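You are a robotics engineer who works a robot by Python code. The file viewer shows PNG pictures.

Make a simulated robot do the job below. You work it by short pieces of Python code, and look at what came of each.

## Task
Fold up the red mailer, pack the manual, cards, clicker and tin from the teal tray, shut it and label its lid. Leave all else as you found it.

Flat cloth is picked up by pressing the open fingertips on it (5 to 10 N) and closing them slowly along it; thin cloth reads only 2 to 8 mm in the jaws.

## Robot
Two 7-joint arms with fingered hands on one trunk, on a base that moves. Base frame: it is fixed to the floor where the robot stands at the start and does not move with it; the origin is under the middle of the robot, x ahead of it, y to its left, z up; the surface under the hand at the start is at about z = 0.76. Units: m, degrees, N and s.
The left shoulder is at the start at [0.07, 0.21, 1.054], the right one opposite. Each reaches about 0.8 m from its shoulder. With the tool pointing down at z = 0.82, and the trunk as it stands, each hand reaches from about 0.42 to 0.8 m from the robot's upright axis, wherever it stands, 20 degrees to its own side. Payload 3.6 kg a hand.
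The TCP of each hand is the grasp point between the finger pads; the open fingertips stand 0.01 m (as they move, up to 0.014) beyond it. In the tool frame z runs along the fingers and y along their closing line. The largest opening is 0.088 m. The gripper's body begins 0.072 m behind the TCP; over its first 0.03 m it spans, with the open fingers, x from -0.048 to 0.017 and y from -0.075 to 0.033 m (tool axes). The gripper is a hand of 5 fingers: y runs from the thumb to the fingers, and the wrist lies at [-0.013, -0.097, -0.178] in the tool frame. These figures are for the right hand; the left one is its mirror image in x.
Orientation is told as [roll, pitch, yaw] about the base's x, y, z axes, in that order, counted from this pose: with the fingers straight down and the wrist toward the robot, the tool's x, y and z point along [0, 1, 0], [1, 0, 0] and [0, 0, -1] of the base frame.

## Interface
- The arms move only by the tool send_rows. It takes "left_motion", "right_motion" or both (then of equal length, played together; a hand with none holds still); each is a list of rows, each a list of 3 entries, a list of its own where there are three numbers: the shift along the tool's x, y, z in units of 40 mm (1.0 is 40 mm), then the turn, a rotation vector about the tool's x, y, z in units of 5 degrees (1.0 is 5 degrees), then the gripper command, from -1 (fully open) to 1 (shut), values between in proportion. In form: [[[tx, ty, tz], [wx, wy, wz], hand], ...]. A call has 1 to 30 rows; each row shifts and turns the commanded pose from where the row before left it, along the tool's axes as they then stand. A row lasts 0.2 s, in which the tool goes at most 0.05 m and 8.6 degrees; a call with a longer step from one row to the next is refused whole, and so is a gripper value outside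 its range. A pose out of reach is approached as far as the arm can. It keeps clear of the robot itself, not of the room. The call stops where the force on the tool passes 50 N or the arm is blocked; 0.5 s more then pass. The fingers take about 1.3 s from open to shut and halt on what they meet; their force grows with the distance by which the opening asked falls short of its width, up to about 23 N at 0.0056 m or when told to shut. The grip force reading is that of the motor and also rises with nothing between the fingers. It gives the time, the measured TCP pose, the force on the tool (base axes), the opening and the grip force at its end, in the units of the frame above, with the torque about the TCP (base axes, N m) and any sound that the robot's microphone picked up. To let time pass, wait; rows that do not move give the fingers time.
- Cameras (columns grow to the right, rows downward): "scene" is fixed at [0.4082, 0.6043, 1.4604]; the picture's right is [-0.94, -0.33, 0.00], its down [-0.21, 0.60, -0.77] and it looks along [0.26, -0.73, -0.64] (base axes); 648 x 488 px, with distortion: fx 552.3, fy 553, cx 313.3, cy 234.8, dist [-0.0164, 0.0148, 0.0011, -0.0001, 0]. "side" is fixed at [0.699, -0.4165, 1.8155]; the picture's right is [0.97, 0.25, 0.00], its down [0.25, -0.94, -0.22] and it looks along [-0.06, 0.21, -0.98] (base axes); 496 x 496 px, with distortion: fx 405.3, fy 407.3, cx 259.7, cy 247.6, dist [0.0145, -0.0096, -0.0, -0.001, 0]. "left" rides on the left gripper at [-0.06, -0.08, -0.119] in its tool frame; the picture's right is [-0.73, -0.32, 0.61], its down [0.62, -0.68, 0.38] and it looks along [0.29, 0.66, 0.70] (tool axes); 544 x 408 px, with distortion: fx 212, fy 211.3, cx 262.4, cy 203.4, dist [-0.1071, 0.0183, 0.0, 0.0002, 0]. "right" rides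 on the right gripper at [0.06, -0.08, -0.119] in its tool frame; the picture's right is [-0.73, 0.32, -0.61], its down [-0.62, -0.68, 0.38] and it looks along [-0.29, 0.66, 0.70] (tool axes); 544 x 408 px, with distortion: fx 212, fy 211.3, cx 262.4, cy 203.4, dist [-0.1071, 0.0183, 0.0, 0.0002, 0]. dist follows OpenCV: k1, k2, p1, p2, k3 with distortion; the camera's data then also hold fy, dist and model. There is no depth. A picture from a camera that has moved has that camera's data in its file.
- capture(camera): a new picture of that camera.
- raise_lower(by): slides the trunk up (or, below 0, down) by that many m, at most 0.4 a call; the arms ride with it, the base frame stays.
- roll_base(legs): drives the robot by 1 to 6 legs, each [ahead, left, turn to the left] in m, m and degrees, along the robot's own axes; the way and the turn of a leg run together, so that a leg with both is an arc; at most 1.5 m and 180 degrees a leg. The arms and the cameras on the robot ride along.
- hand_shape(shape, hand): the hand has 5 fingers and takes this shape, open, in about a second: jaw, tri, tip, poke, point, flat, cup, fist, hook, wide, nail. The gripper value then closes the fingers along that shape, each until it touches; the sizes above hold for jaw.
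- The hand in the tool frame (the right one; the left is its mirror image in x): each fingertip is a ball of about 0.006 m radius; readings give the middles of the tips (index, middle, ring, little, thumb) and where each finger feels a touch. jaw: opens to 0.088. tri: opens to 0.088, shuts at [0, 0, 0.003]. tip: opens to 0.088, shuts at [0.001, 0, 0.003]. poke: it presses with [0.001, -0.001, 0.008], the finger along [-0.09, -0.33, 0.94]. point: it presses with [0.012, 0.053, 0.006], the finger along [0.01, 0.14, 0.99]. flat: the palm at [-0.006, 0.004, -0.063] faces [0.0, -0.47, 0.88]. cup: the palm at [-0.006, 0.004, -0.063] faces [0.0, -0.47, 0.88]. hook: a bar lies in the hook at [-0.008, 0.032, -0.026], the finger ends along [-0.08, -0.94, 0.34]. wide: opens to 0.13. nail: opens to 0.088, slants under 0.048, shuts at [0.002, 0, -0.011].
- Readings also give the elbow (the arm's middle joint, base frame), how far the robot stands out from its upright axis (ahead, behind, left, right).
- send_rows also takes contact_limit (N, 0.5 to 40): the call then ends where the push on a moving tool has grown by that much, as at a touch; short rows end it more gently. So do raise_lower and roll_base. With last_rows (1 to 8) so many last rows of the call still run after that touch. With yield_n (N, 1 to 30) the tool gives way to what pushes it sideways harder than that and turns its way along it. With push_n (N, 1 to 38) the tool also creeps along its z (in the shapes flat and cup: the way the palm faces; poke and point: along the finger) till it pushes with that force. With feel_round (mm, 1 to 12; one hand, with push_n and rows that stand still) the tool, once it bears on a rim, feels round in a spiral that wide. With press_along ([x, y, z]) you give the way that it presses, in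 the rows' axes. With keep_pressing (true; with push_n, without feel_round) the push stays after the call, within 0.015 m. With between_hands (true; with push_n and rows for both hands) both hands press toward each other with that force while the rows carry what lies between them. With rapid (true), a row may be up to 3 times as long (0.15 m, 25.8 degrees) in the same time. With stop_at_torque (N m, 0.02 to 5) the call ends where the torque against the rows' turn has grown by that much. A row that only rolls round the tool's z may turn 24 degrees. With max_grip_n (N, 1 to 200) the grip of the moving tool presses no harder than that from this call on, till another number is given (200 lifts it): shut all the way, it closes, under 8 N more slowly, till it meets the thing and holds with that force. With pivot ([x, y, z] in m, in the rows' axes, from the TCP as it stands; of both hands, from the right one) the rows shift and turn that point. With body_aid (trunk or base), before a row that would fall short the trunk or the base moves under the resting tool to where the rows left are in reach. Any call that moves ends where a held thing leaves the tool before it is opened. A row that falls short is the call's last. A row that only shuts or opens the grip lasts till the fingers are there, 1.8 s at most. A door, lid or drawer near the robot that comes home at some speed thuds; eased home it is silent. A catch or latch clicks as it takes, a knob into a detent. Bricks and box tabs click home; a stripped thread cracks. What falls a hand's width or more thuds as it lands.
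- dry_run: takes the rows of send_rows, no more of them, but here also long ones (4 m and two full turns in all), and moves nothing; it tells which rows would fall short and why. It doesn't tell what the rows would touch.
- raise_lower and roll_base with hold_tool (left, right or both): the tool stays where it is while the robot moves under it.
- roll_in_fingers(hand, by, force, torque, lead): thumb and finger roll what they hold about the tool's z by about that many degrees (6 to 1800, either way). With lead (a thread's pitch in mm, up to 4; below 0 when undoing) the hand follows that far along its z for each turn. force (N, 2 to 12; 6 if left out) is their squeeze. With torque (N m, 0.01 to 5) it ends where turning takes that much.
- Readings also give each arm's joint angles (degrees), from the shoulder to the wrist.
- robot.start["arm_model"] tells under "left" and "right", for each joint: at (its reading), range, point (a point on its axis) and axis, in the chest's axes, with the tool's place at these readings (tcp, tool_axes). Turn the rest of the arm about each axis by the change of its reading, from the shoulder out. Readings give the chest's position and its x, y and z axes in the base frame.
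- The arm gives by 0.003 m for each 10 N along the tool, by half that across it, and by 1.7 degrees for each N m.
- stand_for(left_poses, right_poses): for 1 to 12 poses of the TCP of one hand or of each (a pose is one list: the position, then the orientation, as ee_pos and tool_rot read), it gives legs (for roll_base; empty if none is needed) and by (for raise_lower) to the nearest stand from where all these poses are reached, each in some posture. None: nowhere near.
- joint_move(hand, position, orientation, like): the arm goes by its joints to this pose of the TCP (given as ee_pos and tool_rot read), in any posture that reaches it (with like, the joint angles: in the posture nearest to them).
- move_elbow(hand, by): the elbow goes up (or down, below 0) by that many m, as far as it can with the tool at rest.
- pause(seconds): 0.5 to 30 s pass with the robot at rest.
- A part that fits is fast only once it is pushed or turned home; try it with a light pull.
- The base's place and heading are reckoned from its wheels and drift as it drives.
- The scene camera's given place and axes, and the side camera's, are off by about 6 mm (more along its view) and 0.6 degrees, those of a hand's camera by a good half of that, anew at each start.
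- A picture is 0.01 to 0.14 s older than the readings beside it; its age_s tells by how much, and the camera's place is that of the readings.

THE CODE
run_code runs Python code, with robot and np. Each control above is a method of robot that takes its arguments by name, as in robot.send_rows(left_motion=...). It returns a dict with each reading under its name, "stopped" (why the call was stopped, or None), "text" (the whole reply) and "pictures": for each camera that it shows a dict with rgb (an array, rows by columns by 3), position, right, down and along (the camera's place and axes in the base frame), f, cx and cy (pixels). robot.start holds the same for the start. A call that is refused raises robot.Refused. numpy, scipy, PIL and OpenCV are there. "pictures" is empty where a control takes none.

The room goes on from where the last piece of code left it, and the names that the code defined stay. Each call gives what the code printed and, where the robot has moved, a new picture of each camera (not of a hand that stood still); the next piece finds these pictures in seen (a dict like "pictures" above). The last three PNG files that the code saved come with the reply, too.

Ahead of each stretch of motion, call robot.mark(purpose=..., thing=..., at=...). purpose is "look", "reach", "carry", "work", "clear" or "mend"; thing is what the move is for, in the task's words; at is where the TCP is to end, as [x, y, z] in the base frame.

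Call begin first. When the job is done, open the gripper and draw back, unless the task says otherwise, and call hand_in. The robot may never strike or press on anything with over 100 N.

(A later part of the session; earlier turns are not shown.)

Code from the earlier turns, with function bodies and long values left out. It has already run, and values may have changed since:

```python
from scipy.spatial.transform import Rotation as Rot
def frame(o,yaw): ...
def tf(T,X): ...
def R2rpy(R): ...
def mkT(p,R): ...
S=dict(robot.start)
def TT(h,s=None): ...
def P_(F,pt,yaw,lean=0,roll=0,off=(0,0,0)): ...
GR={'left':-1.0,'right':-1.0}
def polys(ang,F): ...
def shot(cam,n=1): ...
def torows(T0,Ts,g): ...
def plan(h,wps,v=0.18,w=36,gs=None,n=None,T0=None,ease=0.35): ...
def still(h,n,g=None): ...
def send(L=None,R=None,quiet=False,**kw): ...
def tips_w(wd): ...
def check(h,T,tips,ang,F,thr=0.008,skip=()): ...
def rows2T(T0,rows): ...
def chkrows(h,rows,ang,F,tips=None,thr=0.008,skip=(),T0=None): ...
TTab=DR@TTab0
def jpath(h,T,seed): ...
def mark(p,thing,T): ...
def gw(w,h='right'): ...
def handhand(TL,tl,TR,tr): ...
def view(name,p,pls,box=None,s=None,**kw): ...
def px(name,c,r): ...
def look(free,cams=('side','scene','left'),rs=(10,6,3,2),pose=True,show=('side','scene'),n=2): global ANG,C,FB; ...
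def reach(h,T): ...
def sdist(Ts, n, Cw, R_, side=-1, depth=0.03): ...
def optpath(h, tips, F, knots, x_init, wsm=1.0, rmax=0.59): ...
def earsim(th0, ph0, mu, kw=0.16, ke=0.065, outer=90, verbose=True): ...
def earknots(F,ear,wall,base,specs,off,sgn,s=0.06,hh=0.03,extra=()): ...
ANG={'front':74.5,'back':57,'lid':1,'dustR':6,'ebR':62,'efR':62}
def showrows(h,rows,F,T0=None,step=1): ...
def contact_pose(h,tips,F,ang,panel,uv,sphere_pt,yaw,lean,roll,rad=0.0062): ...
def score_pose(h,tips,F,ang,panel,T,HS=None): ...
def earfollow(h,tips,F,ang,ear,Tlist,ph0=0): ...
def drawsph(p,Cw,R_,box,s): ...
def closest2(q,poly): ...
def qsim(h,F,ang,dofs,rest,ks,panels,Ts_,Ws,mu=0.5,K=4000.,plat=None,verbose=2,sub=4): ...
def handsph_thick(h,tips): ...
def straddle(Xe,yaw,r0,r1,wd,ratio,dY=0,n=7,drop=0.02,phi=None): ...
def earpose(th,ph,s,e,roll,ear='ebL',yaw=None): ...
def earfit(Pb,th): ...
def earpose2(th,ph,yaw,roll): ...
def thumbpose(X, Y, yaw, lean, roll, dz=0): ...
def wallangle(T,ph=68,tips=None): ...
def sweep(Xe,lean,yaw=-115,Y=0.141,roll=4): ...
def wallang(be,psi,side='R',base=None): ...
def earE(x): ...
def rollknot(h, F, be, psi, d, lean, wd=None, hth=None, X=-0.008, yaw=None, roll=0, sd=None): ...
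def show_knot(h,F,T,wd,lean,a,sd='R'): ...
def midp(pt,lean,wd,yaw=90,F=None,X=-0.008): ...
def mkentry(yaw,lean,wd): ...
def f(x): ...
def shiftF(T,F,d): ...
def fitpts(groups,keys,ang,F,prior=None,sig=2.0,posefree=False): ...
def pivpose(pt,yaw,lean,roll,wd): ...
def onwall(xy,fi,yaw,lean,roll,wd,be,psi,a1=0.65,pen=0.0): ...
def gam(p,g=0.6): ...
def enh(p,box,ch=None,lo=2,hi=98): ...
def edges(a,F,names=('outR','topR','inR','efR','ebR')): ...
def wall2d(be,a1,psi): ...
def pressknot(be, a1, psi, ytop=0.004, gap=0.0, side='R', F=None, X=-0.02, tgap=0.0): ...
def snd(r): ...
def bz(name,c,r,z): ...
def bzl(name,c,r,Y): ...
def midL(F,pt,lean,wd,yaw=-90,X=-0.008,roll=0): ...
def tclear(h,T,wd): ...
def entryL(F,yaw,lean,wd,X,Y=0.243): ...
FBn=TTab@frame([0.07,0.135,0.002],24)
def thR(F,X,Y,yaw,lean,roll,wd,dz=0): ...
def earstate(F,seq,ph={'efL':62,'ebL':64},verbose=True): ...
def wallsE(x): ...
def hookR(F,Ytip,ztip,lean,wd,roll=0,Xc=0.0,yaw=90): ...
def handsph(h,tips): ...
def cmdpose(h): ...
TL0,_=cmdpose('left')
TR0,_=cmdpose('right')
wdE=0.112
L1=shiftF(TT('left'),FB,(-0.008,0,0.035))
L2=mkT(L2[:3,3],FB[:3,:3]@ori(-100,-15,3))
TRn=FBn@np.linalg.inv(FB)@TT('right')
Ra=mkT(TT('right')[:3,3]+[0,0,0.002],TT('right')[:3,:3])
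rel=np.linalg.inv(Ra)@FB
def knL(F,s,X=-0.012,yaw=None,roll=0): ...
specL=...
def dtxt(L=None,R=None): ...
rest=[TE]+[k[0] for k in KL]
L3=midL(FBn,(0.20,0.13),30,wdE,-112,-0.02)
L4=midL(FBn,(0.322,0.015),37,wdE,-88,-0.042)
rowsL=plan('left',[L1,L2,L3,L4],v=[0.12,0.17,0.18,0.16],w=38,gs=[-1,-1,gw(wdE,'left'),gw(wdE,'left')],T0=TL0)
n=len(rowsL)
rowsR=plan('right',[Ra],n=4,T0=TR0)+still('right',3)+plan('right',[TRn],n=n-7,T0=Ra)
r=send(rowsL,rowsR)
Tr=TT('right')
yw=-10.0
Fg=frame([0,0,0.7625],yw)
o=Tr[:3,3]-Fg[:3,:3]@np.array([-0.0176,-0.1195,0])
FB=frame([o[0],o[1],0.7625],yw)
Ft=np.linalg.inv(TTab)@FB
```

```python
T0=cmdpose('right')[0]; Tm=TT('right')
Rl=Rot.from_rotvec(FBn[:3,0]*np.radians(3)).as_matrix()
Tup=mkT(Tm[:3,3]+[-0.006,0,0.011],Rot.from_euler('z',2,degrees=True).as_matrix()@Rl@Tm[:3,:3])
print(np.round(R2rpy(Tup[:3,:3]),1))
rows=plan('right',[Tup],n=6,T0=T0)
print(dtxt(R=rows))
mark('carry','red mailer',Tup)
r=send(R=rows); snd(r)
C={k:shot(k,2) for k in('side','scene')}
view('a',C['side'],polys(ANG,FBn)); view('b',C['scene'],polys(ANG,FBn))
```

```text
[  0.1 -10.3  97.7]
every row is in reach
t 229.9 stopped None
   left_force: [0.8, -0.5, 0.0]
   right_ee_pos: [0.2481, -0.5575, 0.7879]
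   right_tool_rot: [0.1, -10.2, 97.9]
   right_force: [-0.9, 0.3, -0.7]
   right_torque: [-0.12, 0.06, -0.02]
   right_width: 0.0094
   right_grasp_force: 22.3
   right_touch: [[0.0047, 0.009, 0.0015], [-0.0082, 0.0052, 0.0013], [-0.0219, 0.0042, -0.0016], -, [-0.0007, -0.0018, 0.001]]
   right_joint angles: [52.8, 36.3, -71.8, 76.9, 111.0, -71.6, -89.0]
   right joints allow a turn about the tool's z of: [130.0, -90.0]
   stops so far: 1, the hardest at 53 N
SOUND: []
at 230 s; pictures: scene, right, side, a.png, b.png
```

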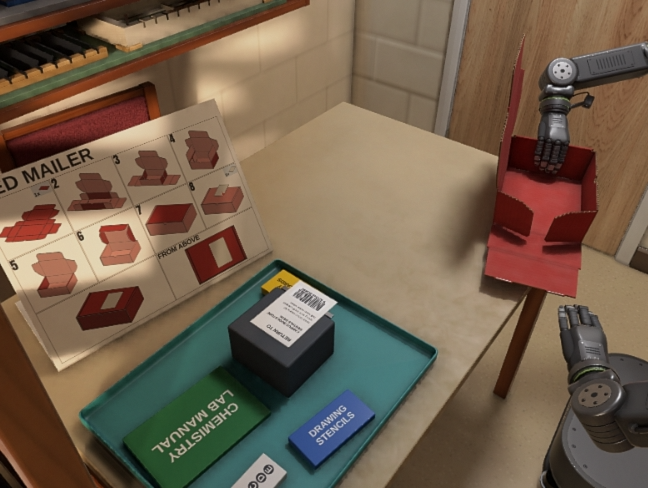

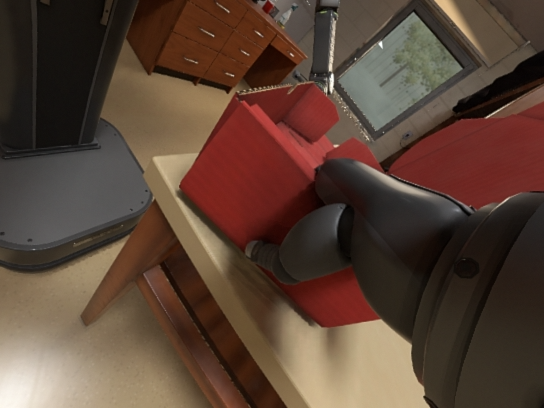

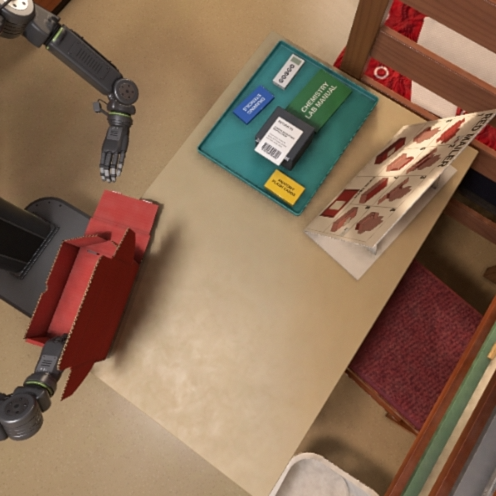

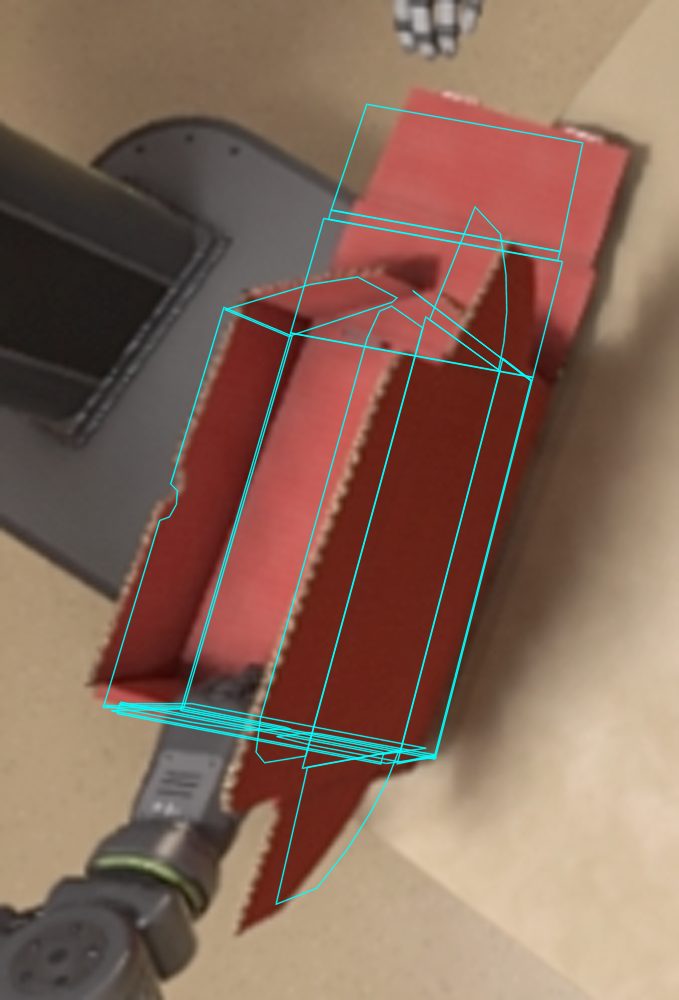

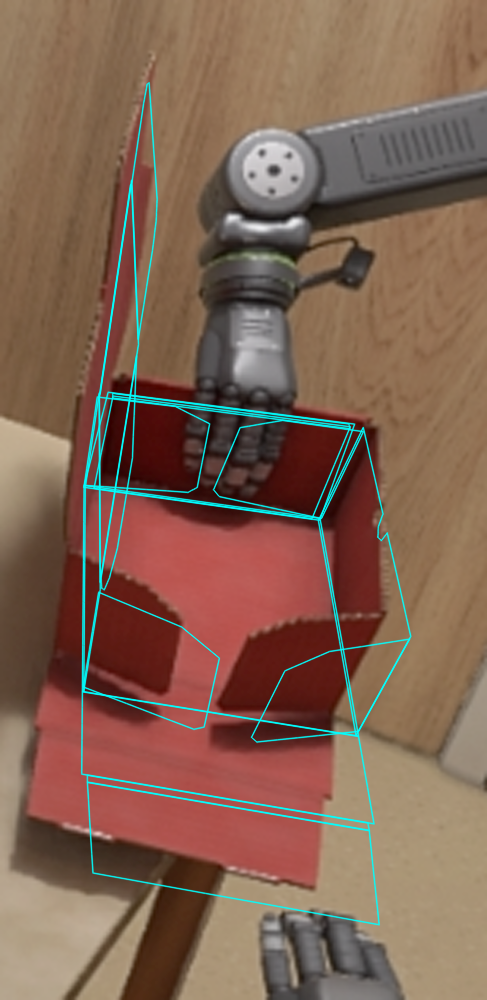

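```python
Tc=TT('right')
Rz=Rot.from_euler('z',4.5,degrees=True).as_matrix()
Ta=mkT(Tc[:3,3]+[0,0.001,-0.002],Rz@Tc[:3,:3])
Tb_=mkT(np.r_[Tc[:2,3]+[0,0.002],0.7793],Rot.from_rotvec(-FBn[:3,0]*np.radians(3)).as_matrix()@Rz@Tc[:3,:3])
rows=plan('right',[Ta,Tb_],v=0.015,w=8); print(len(rows),dtxt(R=rows))
mark('carry','red mailer',Tb_)
r=send(R=rows); snd(r)
FB=FBn@frame([-0.004,0.004,0],0)
look(['back'],cams=('side','scene'),show=('side','scene'))
Ft=np.linalg.inv(TTab)@FB; print(Ft[:3,3].round(4),np.degrees(np.arctan2(Ft[1,0],Ft[0,0])))
print((np.linalg.inv(FB)@TT('right'))[:3,3].round(4))
```

```text
7 every row is in reach
t 231.6 stopped None
   left_force: [-0.9, -0.5, 0.5]
   right_ee_pos: [0.2476, -0.5575, 0.7816]
   right_tool_rot: [-0.1, -7.2, 102.3]
   right_force: [-0.1, 0.1, -1.3]
   right_torque: [-0.06, 0.04, -0.03]
   right_width: 0.0094
   right_grasp_force: 23.2
   right_touch: [[0.0038, 0.0096, 0.0023], [-0.0081, 0.006, 0.0019], [-0.0218, 0.0039, -0.0019], -, [0.0009, -0.0011, 0.0009]]
   right_joint angles: [58.9, 35.1, -81.8, 75.4, 114.2, -69.6, -92.2]
   right joints allow a turn about the tool's z of: [50.0, -90.0]
   stops so far: 1, the hardest at 53 N
SOUND: []
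fit n [221, 310] mad 0.39 pos [ 0.2602 -0.432   0.7625] yaw 1.97 {'front': 85.0, 'back': 84.8, 'lid': 0.0, 'dustR': 4.0, 'ebR': 90.0, 'efR': 90.0, 'efL': 62.0, 'ebL': 64.0, 'outR': 90.0, 'topR': 90.0, 'inR': 90.0, 'outL': 0.0, 'topL': 0.0, 'inL': 0.0, 'dustL': 0.0}
[0.0665 0.1397 0.002 ] 21.851980163283034
[-0.0169 -0.125   0.0191]
at 232 s; pictures: scene, right, side, a.png, b.png
```

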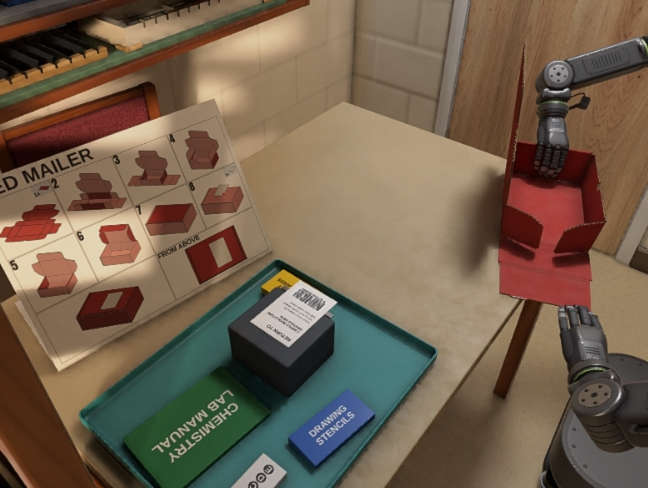

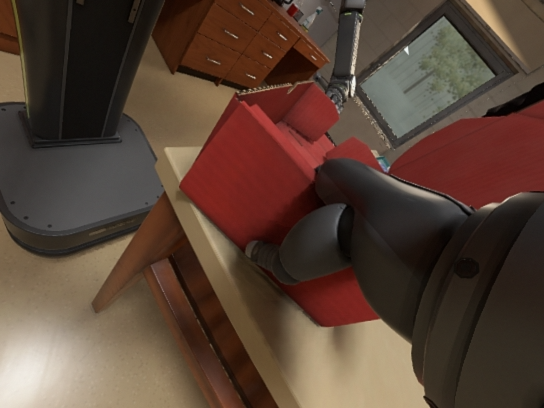

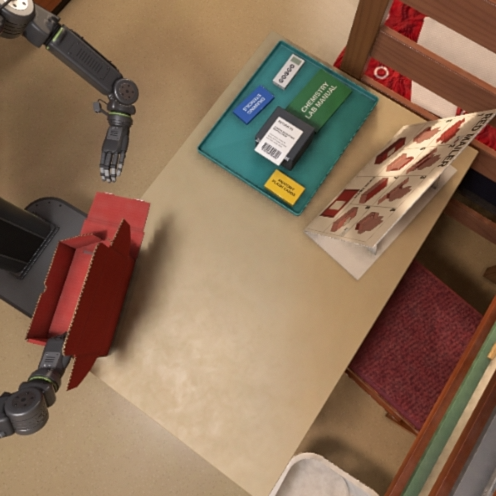

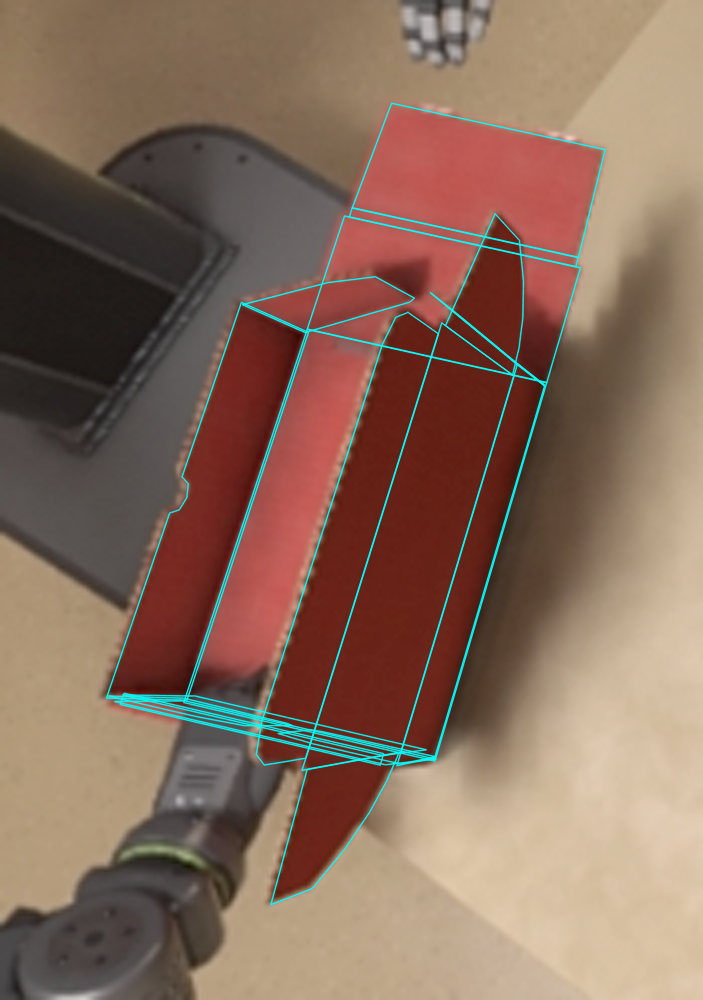

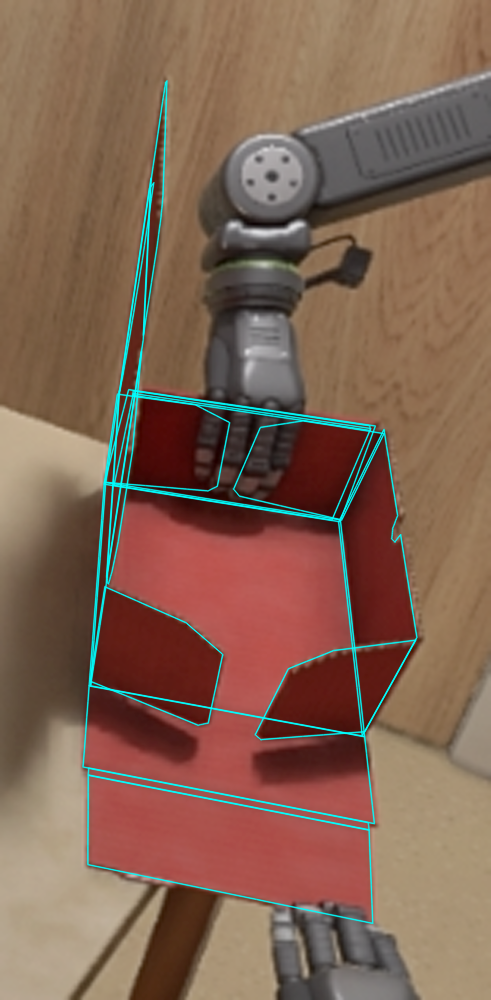

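```python
ANG.update(back=85)
TR0=cmdpose('right')[0]; TL0=cmdpose('left')[0]; print(cmdpose('right')[1].round(4),cmdpose('left')[1].round(4))
for yaw,X in [(-90,-0.025),(-82,-0.025),(-75,-0.025),(-82,-0.03)]:
    zE,TE=entryL(FB,yaw,40,wdE,X); print(yaw,X,zE,tclear('left',TE,wdE))
zE,TE=entryL(FB,-82,40,wdE,-0.028)
E1=midL(FB,(0.325,zE+0.022),39,wdE,-85,-0.04); E2=midL(FB,(0.29,zE),40,wdE,-82,-0.034)
print((np.linalg.inv(FB)@TT('left'))[:3,3].round(3),tf(np.linalg.inv(FB)@TT('left'),tips_w(wdE)[1]*[-1,1,1]).round(3))
Tm=TT('right')
Ra=P_(FB,(-0.017,-0.1215,0.016),94,7); Rb=P_(FB,(-0.017,-0.124,0.05),91,7); Rc=P_(FB,(-0.017,-0.115,0.105),90,8)
Rd=thR(FB,-0.017,0.0,90,17,2,0.085,0.085); Re=thR(FB,-0.017,0.07,90,22,2,0.106,0.04); Rf=thR(FB,-0.017,0.07,90,22,2,0.106,0.006)
gR=[gw(x) for x in (0.024,0.04,0.05,0.085,0.106,0.106)]
rowsR=plan('right',[Ra,Rb,Rc,Rd,Re,Rf],v=[0.02,0.1,0.16,0.2,0.16,0.08],w=[20,30,30,30,30,30],gs=gR,T0=TR0); n=len(rowsR); print(n)
showrows('right',rowsR,FB,T0=TR0)
chkrows('right',rowsR,ANG,FB,T0=TR0,thr=0.006)
rowsL=plan('left',[E1,E2,TE],v=0.09,T0=TL0); print(len(rowsL))
chkrows('left',rowsL,ANG,FB,T0=TL0,thr=0.01)
rowsL=still('left',n-len(rowsL))+rowsL
print(dtxt(rowsL,rowsR))
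KL=[knL(FB,s) for s in specL]
print(dtxt(L=torows(TL0,[E1,E2,TE]+[k[0] for k in KL[:4]]+[KL[1][0],KL[0][0]]+[k[0] for k in KL[1:]],-1)))
```

```text
[ 0.0007  0.0013 -0.0011] [-0.0006  0.0004  0.0002]
-90 -0.025 -0.04200000000000002 (np.float64(0.012059033189640894), 'little')
-82 -0.025 -0.04200000000000002 (np.float64(0.016340230610830436), 'little')
-75 -0.025 -0.04200000000000002 (np.float64(0.020482066448876495), 'little')
-82 -0.03 -0.04200000000000002 (np.float64(0.020980973264060048), 'little')
[-0.055  0.362 -0.018] [-0.043  0.315  0.022]
18
0 tcp [-0.016 -0.123  0.017] mid [-0.009 -0.114  0.015] th [-0.015 -0.131  0.013] [-0. -7. 99.] 0.004 reach 0.509
1 tcp [-0.017 -0.122  0.016] mid [-0.009 -0.107  0.015] th [-0.015 -0.135  0.012] [-0. -7. 97.] 0.014 reach 0.505
2 tcp [-0.017 -0.122  0.017] mid [-0.009 -0.102  0.016] th [-0.016 -0.141  0.012] [ 0. -7. 94.] 0.026 reach 0.499
3 tcp [-0.017 -0.123  0.034] mid [-0.009 -0.1    0.034] th [-0.016 -0.147  0.029] [ 0. -7. 92.] 0.034 reach 0.489
4 tcp [-0.017 -0.124  0.058] mid [-0.008 -0.097  0.058] th [-0.017 -0.151  0.053] [-0. -7. 91.] 0.042 reach 0.478
5 tcp [-0.017 -0.12   0.093] mid [-0.008 -0.09   0.094] th [-0.017 -0.149  0.087] [-0. -8. 90.] 0.046 reach 0.464
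6 tcp [-0.017 -0.112  0.105] mid [-0.008 -0.08   0.107] th [-0.017 -0.144  0.098] [ 0. -9. 90.] 0.052 reach 0.459
7 tcp [-0.017 -0.087  0.105] mid [-0.008 -0.051  0.109] th [-0.017 -0.122  0.097] [  1. -11.  90.] 0.06 reach 0.456
8 tcp [-0.017 -0.048  0.106] mid [-0.008 -0.009  0.111] th [-0.017 -0.087  0.096] [  1. -12.  90.] 0.067 reach 0.452
9 tcp [-0.017 -0.004  0.106] mid [-0.008  0.039  0.113] th [-0.017 -0.046  0.094] [  1. -14.  90.] 0.075 reach 0.450
10 tcp [-0.017  0.035  0.106] mid [-0.008  0.081  0.116] th [-0.017 -0.01   0.091] [  2. -16.  90.] 0.082 reach 0.451
11 tcp [-0.017  0.066  0.103] mid [-0.008  0.115  0.116] th [-0.017  0.018  0.087] [  2. -18.  90.] 0.089 reach 0.455
12 tcp [-0.017  0.098  0.09 ] mid [-0.008  0.149  0.107] th [-0.017  0.047  0.073] [  2. -20.  90.] 0.096 reach 0.464
13 tcp [-0.018  0.121  0.073] mid [-0.009  0.174  0.095] th [-0.017  0.067  0.056] [  2. -21.  90.] 0.102 reach 0.475
14 tcp [-0.018  0.127  0.058] mid [-0.009  0.18   0.083] th [-0.017  0.07   0.041] [  2. -22.  90.] 0.106 reach 0.483
15 tcp [-0.018  0.127  0.044] mid [-0.009  0.18   0.069] th [-0.017  0.07   0.027] [  2. -22.  90.] 0.106 reach 0.489
16 tcp [-0.018  0.127  0.033] mid [-0.009  0.18   0.058] th [-0.017  0.07   0.015] [  2. -22.  90.] 0.106 reach 0.495
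17 tcp [-0.018  0.127  0.029] mid [-0.009  0.18   0.054] th [-0.017  0.07   0.011] [  2. -22.  90.] 0.106 reach 0.497
  chk right 0 {'efR': ('index', -3), 'ebR': ('ring', 2), 'outR': ('index', -1), 'topR': ('indexP', -1), 'inR': ('index', -7)}
  chk right 1 {'efR': ('index', 4), 'outR': ('palm', 4), 'topR': ('littleP', -1), 'inR': ('littleP', -1)}
  chk right 2 {'outR': ('littleP', 3), 'topR': ('littleP', -2), 'inR': ('littleP', -2)}
  chk right 17 {'base': ('thumb', 5), 'efL': ('index', 5), 'ebL': ('little', 5)}
10
  chk left 7 {'inL': ('middleP', 6)}
  chk left 8 {'inL': ('middleP', 5)}
  chk left 9 {'inL': ('middleP', 5)}
every row is in reach
every row is in reach
at 232 s; pictures: scene, side
```

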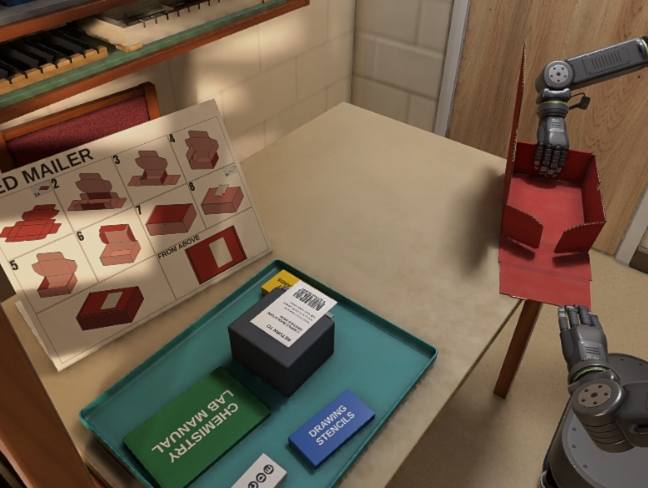

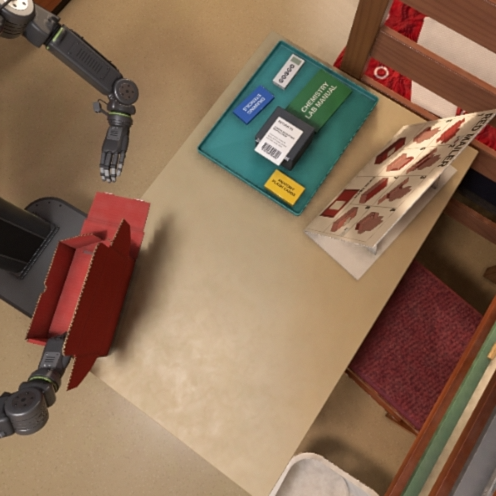

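```python
zE2=zE-0.004
TE=midL(FB,(0.243,zE2),40,wdE,-82,-0.028); E1=midL(FB,(0.325,zE2+0.022),39,wdE,-85,-0.04); E2=midL(FB,(0.29,zE2),40,wdE,-82,-0.034)
Ra=P_(FB,(-0.017,-0.1225,0.0165),95,7)
r0=plan('right',[Ra],n=3,T0=TR0)
for q in r0: q[2]=gw(0.034)
GR['right']=gw(0.034)
Re=thR(FB,-0.017,0.07,90,22,2,0.106,0.038)
r1=plan('right',[Rb,Rc,Rd,Re],v=[0.11,0.16,0.2,0.16],w=30,gs=[gw(x) for x in (0.04,0.05,0.085,0.106)],T0=Ra)
rowsR=r0+r1; n=len(rowsR)
rowsL=plan('left',[E1,E2,TE],v=0.085,T0=TL0); rowsL=still('left',n-len(rowsL))+rowsL
print(n,dtxt(rowsL,rowsR))
mark('reach','red mailer: left ears and side wall',Re)
r=send(rowsL,rowsR); snd(r)
look(['back'],cams=('side','scene'),show=('side','scene'))
Ft=np.linalg.inv(TTab)@FB; print(Ft[:3,3].round(4),np.degrees(np.arctan2(Ft[1,0],Ft[0,0])))
print(tf(np.linalg.inv(FB)@TT('right'),np.array(S['right_fingertips'])).round(4))
print(tf(np.linalg.inv(FB)@TT('left'),np.array(S['left_fingertips'])).round(4))
view('c',C['right'],polys(ANG,FB),box=(60,60,420,400))
```

```text
17 every row is in reach
t 235.8 stopped None
   left_ee_pos: [0.2171, -0.1467, 0.6726]
   left_tool_rot: [-0.1, -40.1, -79.8]
   left_force: [0.0, -0.7, -0.6]
   left_torque: [0.03, -0.01, -0.04]
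   left_width: 0.1127
   left_grasp_force: 0.0
   left_joint angles: [-17.4, 43.5, -12.2, 71.7, 140.9, -65.6, -127.1]
   right_ee_pos: [0.2384, -0.305, 0.8233]
   right_tool_rot: [2.4, -22.0, 91.7]
   right_force: [0.3, 0.6, -0.2]
   right_torque: [0.01, 0.05, 0.02]
   right_width: 0.1006
   right_grasp_force: 0.1
   right_joint angles: [54.5, 15.7, -82.7, 85.0, 108.2, -46.1, -63.3]
   left joints allow a turn about the tool's z of: [80.0, -110.0]
   right joints allow a turn about the tool's z of: [20.0, -110.0]
   stops so far: 1, the hardest at 53 N
SOUND: []
fit n [205, 313] mad 0.40 pos [ 0.2607 -0.4319  0.7625] yaw 1.91 {'front': 85.0, 'back': 84.4, 'lid': 0.0, 'dustR': 4.0, 'ebR': 90.0, 'efR': 90.0, 'efL': 62.0, 'ebL': 64.0, 'outR': 90.0, 'topR': 90.0, 'inR': 90.0, 'outL': 0.0, 'topL': 0.0, 'inL': 0.0, 'dustL': 0.0}
[0.067 0.14  0.002] 21.78527628489424
[[-0.023   0.179   0.0832]
 [-0.0079  0.1814  0.0826]
 [ 0.0056  0.1802  0.0867]
 [ 0.0192  0.1712  0.0998]
 [-0.018   0.0718  0.0418]]
[[-0.0328  0.2436 -0.0461]
 [-0.0192  0.2425 -0.047 ]
 [-0.0047  0.2466 -0.0427]
 [ 0.0062  0.2635 -0.0345]
 [-0.042   0.3373 -0.1259]]
at 236 s; pictures: scene, right, left, side, a.png, b.png, c.png
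```

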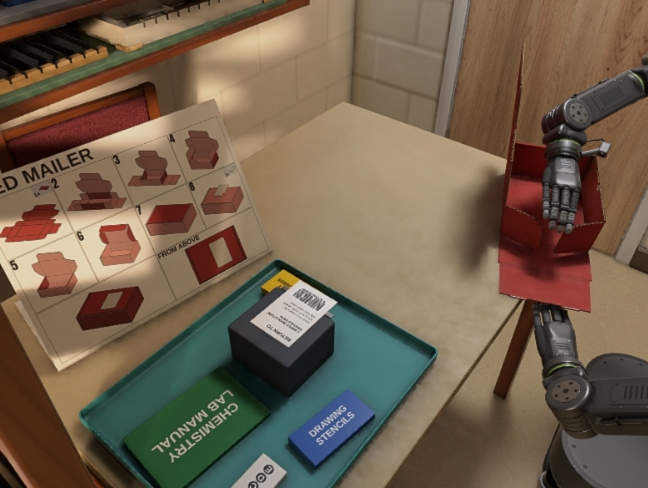

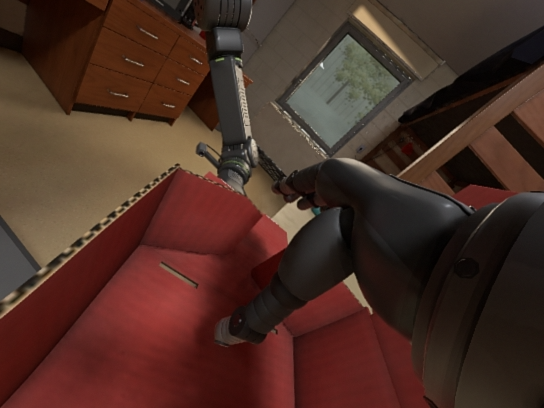

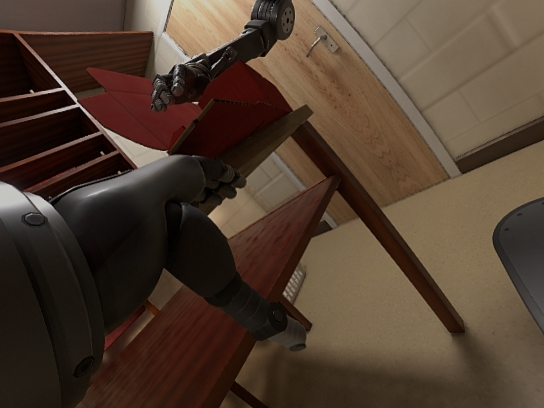

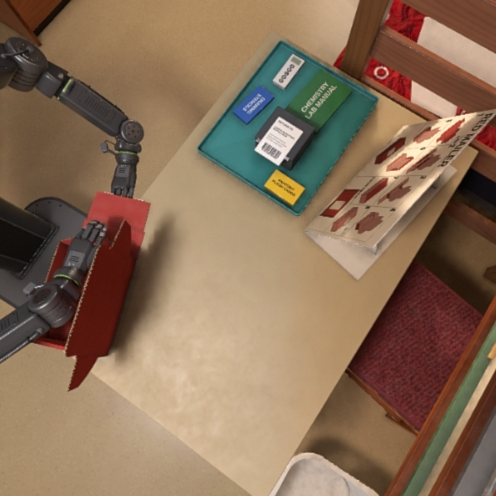

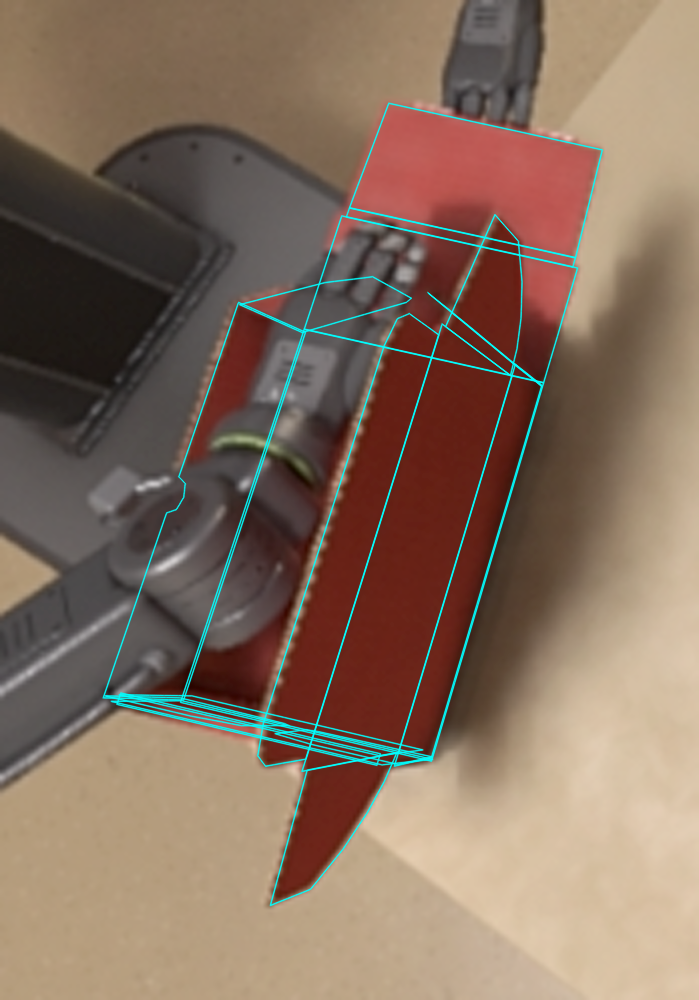

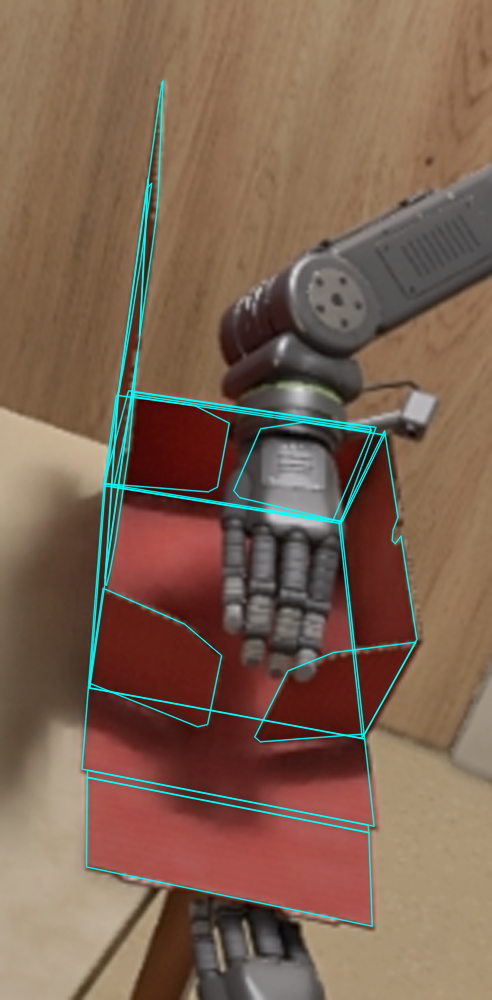

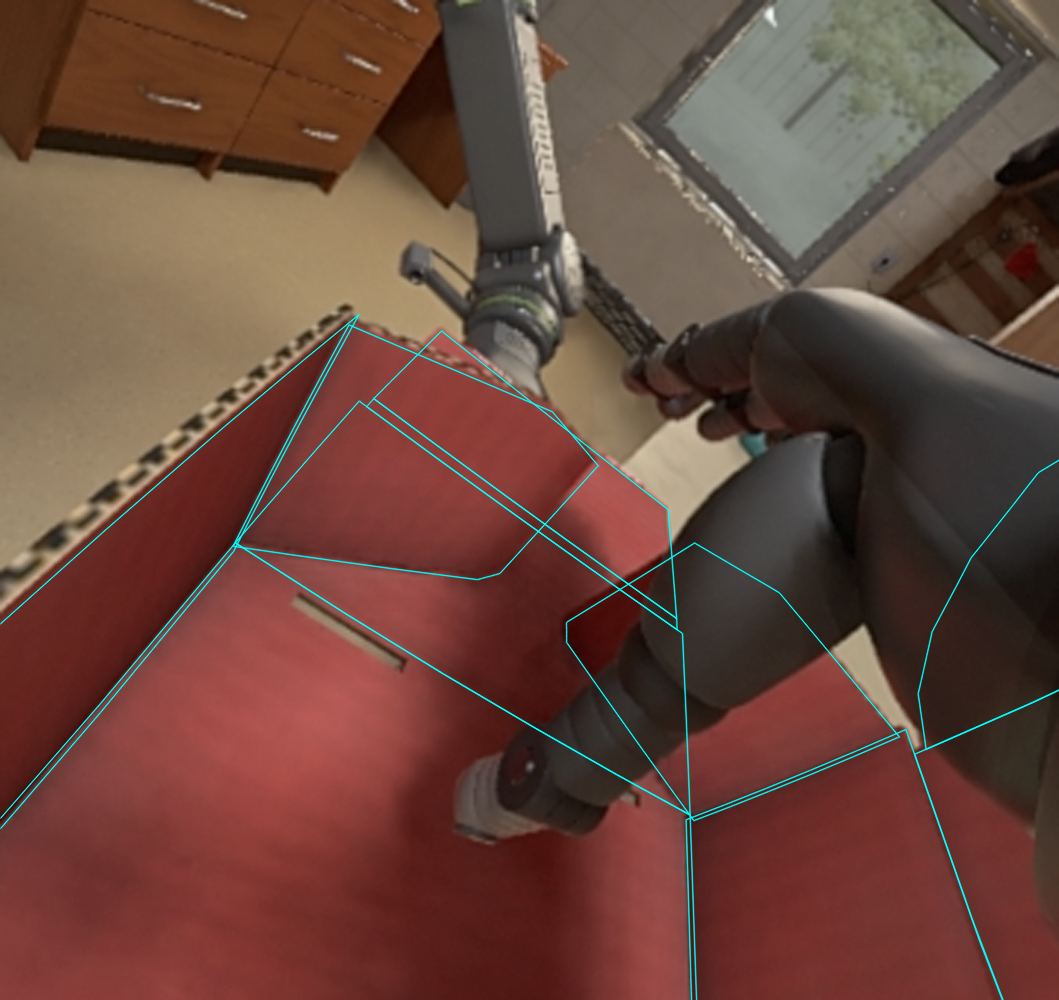

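```python
Xt=-0.0155; Y0=0.07
Tp=thR(FB,Xt,Y0,90,22,2,0.106,0.004)
rows=plan('right',[Tp],v=0.07)
mark('reach','red mailer: left ears',thR(FB,Xt,Y0,90,22,2,0.106,0))
r=send(R=rows,quiet=True)
T=TT('right'); dn=(T[:3,:3].T@np.array([0,0,-1.0])).round(3).tolist()
r=send(R=still('right',4),push_n=9,press_along=dn); snd(r)
print(tf(np.linalg.inv(FB)@TT('right'),np.array(S['right_fingertips'])).round(4)); print(S['right_fingertips'][4],tips_w(0.106)[4])
print(cmdpose('right')[1].round(4))
C={k:shot(k,2) for k in('side','scene','right')}
view('b',C['scene'],polys(ANG,FB)); view('c',C['right'],polys(ANG,FB),box=(60,60,420,400))
```

```text
t 238.3 stopped None
   left_force: [-0.1, -0.2, 0.0]
   right_ee_pos: [0.24, -0.3062, 0.7879]
   right_tool_rot: [1.9, -21.5, 91.9]
   right_force: [-1.4, 1.5, 9.4]
   right_mean force: [-0.32, 0.86, 6.64]
   right_torque: [-0.53, -0.04, -0.07]
   right_width: 0.1065
   right_grasp_force: 0.1
   right_touch: [-, -, -, -, [-0.0043, -0.0653, 0.001]]
   right_joint angles: [51.5, 13.7, -83.2, 78.8, 109.0, -46.1, -69.8]
   right joints allow a turn about the tool's z of: [20.0, -100.0]
   stops so far: 1, the hardest at 53 N
SOUND: []
[[-0.0214  0.1803  0.0507]
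 [-0.0066  0.1803  0.0468]
 [ 0.007   0.1792  0.051 ]
 [ 0.0201  0.1706  0.0649]
 [-0.0163  0.0704  0.0069]]
[-0.0001, -0.0588, -0.0033] [-0.0004 -0.059  -0.005 ]
[ 0.0007 -0.0009 -0.0028]
at 238 s; pictures: scene, right, side, b.png, c.png
```

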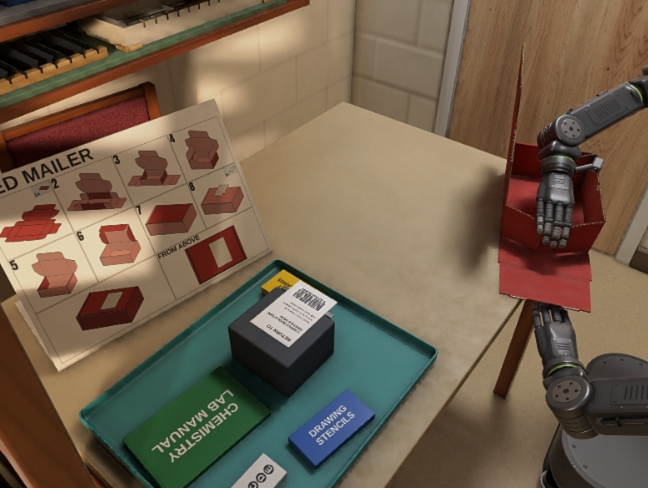

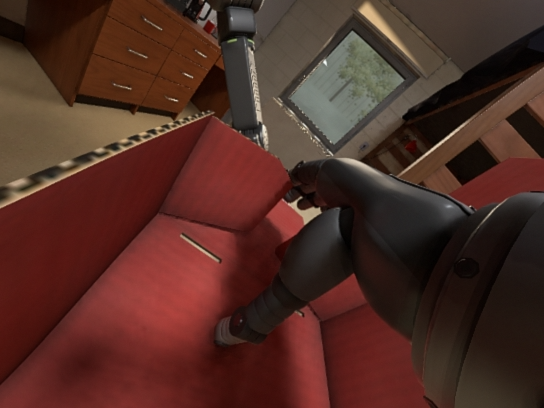

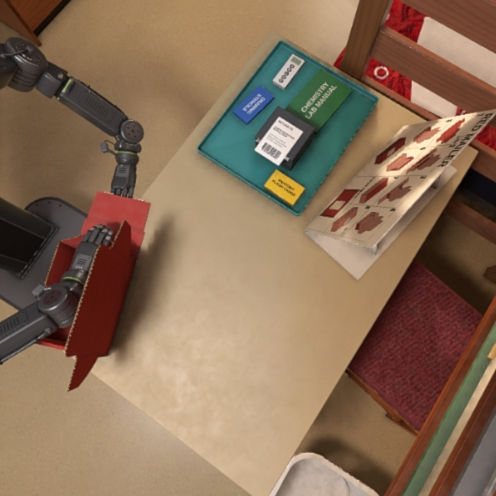

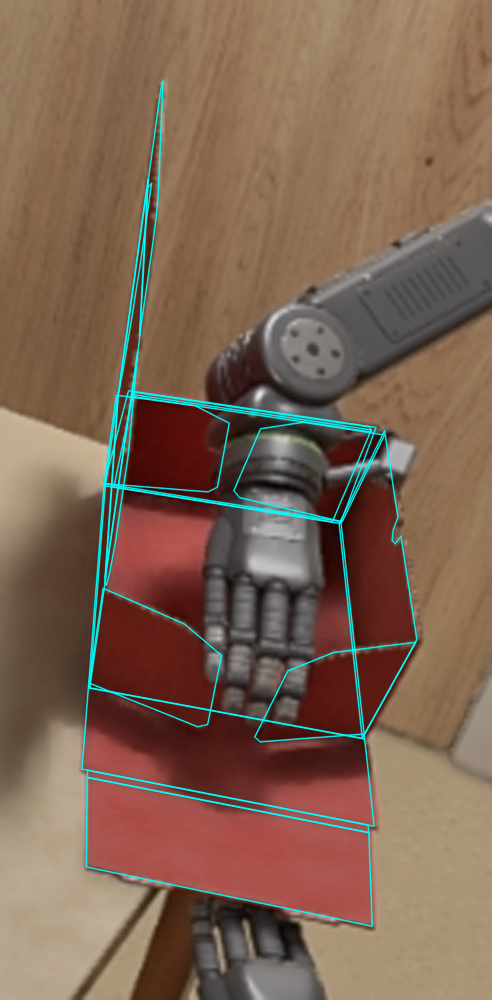

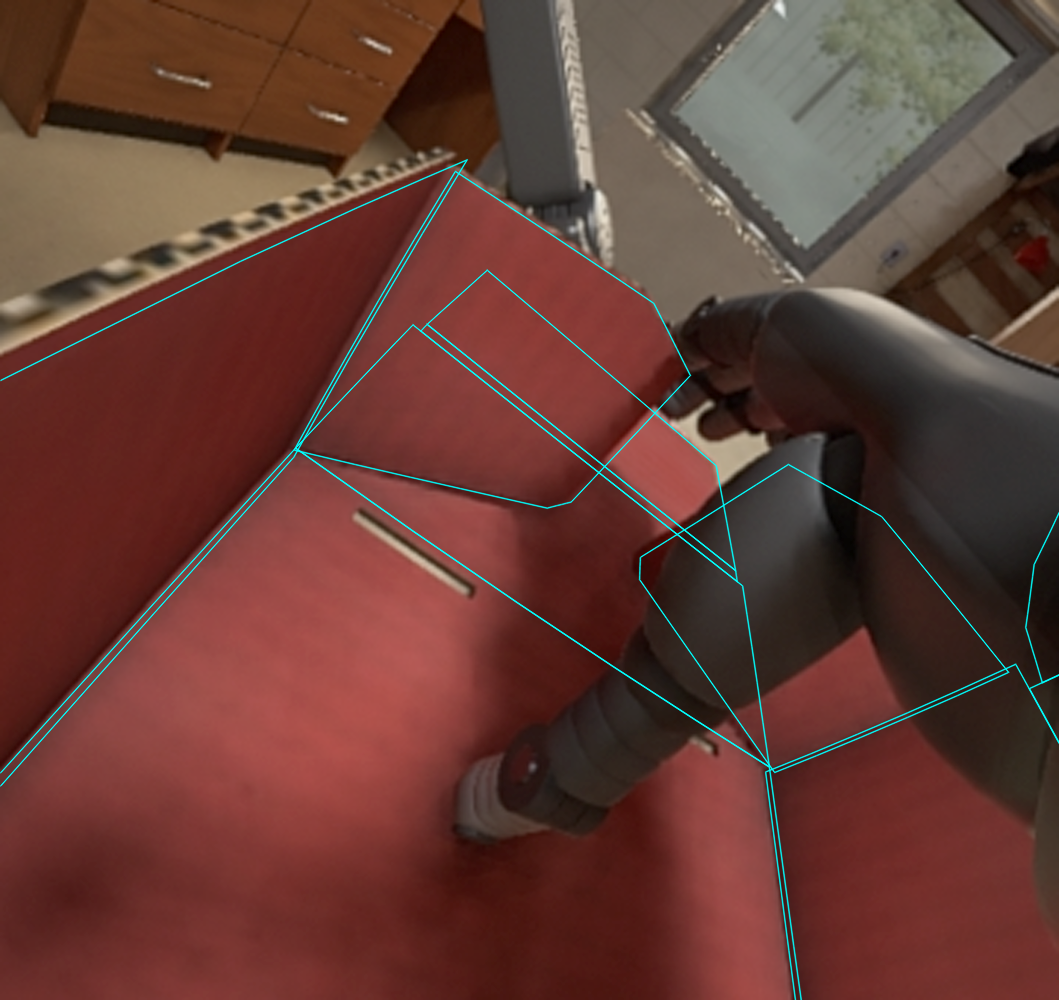

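```python
n=9
wds=np.linspace(0.106,0.042,n+1); les=np.linspace(22,19.5,n+1); ros=np.linspace(2,3,n+1)
Ts_=[thR(FB,Xt,Y0,90,l,ro,w,0) for l,ro,w in zip(les,ros,wds)]
gl=[gw(max(w-0.002,0.042)) for w in wds[1:]]
rows=torows(Ts_[0],Ts_[1:],gl)+still('right',2,gw(0.042))
print(check('right',Ts_[-1],tips_w(0.042),ANG,FB,0.012,skip=('base','efL','ebL')))
print(dtxt(R=rows))
T=TT('right'); dn=(T[:3,:3].T@np.array([0,0,-1.0])).round(3).tolist()
mark('work','red mailer: left ears',Ts_[-1])
r=send(R=rows,push_n=10,press_along=dn,keep_pressing=True); snd(r)
print(tf(np.linalg.inv(FB)@TT('right'),np.array(S['right_fingertips'])).round(4)); print(S['right_fingertips'])
ANG.update(efL=108,ebL=115)
look(['back'],cams=('side','scene'),show=('side','scene'))
view('c',C['right'],polys(ANG,FB),box=(60,60,420,400))
```

```text
{'table': ('thumb', 1)}
every row is in reach
t 240.9 stopped None
   left_force: [-0.6, 0.8, -0.9]
   right_ee_pos: [0.2412, -0.3385, 0.7857]
   right_tool_rot: [2.5, -19.5, 92.3]
   right_force: [-1.7, 0.6, 9.0]
   right_mean force: [-3.32, -0.08, 9.29]
   right_still pressing with: 10
   right_torque: [-0.2, -0.23, 0.04]
   right_width: 0.075
   right_grasp_force: 5.0
   right_touch: [[0.0101, 0.0245, -0.0397], -, -, [-0.0406, 0.0257, -0.043], [0.0045, -0.0408, 0.0105]]
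   right_joint angles: [52.2, 16.9, -82.4, 79.5, 109.4, -49.4, -70.6]
   right joints allow a turn about the tool's z of: [30.0, -90.0]
   stops so far: 1, the hardest at 53 N
SOUND: []
[[-0.02    0.1352  0.0326]
 [-0.0078  0.1294  0.032 ]
 [ 0.0057  0.1298  0.0352]
 [ 0.0185  0.1335  0.0517]
 [-0.0176  0.0627  0.007 ]]
[[0.0031, 0.042, 0.005], [-0.009, 0.0363, 0.0031], [-0.0223, 0.0376, -0.0004], [-0.0345, 0.0466, -0.0153], [0.0012, -0.0349, 0.0049]]
fit n [220, 307] mad 0.40 pos [ 0.2611 -0.4325  0.7625] yaw 1.82 {'front': 85.0, 'back': 86.4, 'lid': 0.0, 'dustR': 4.0, 'ebR': 90.0, 'efR': 90.0, 'efL': 108.0, 'ebL': 115.0, 'outR': 90.0, 'topR': 90.0, 'inR': 90.0, 'outL': 0.0, 'topL': 0.0, 'inL': 0.0, 'dustL': 0.0}
at 241 s; pictures: scene, right, side, a.png, b.png, c.png
```

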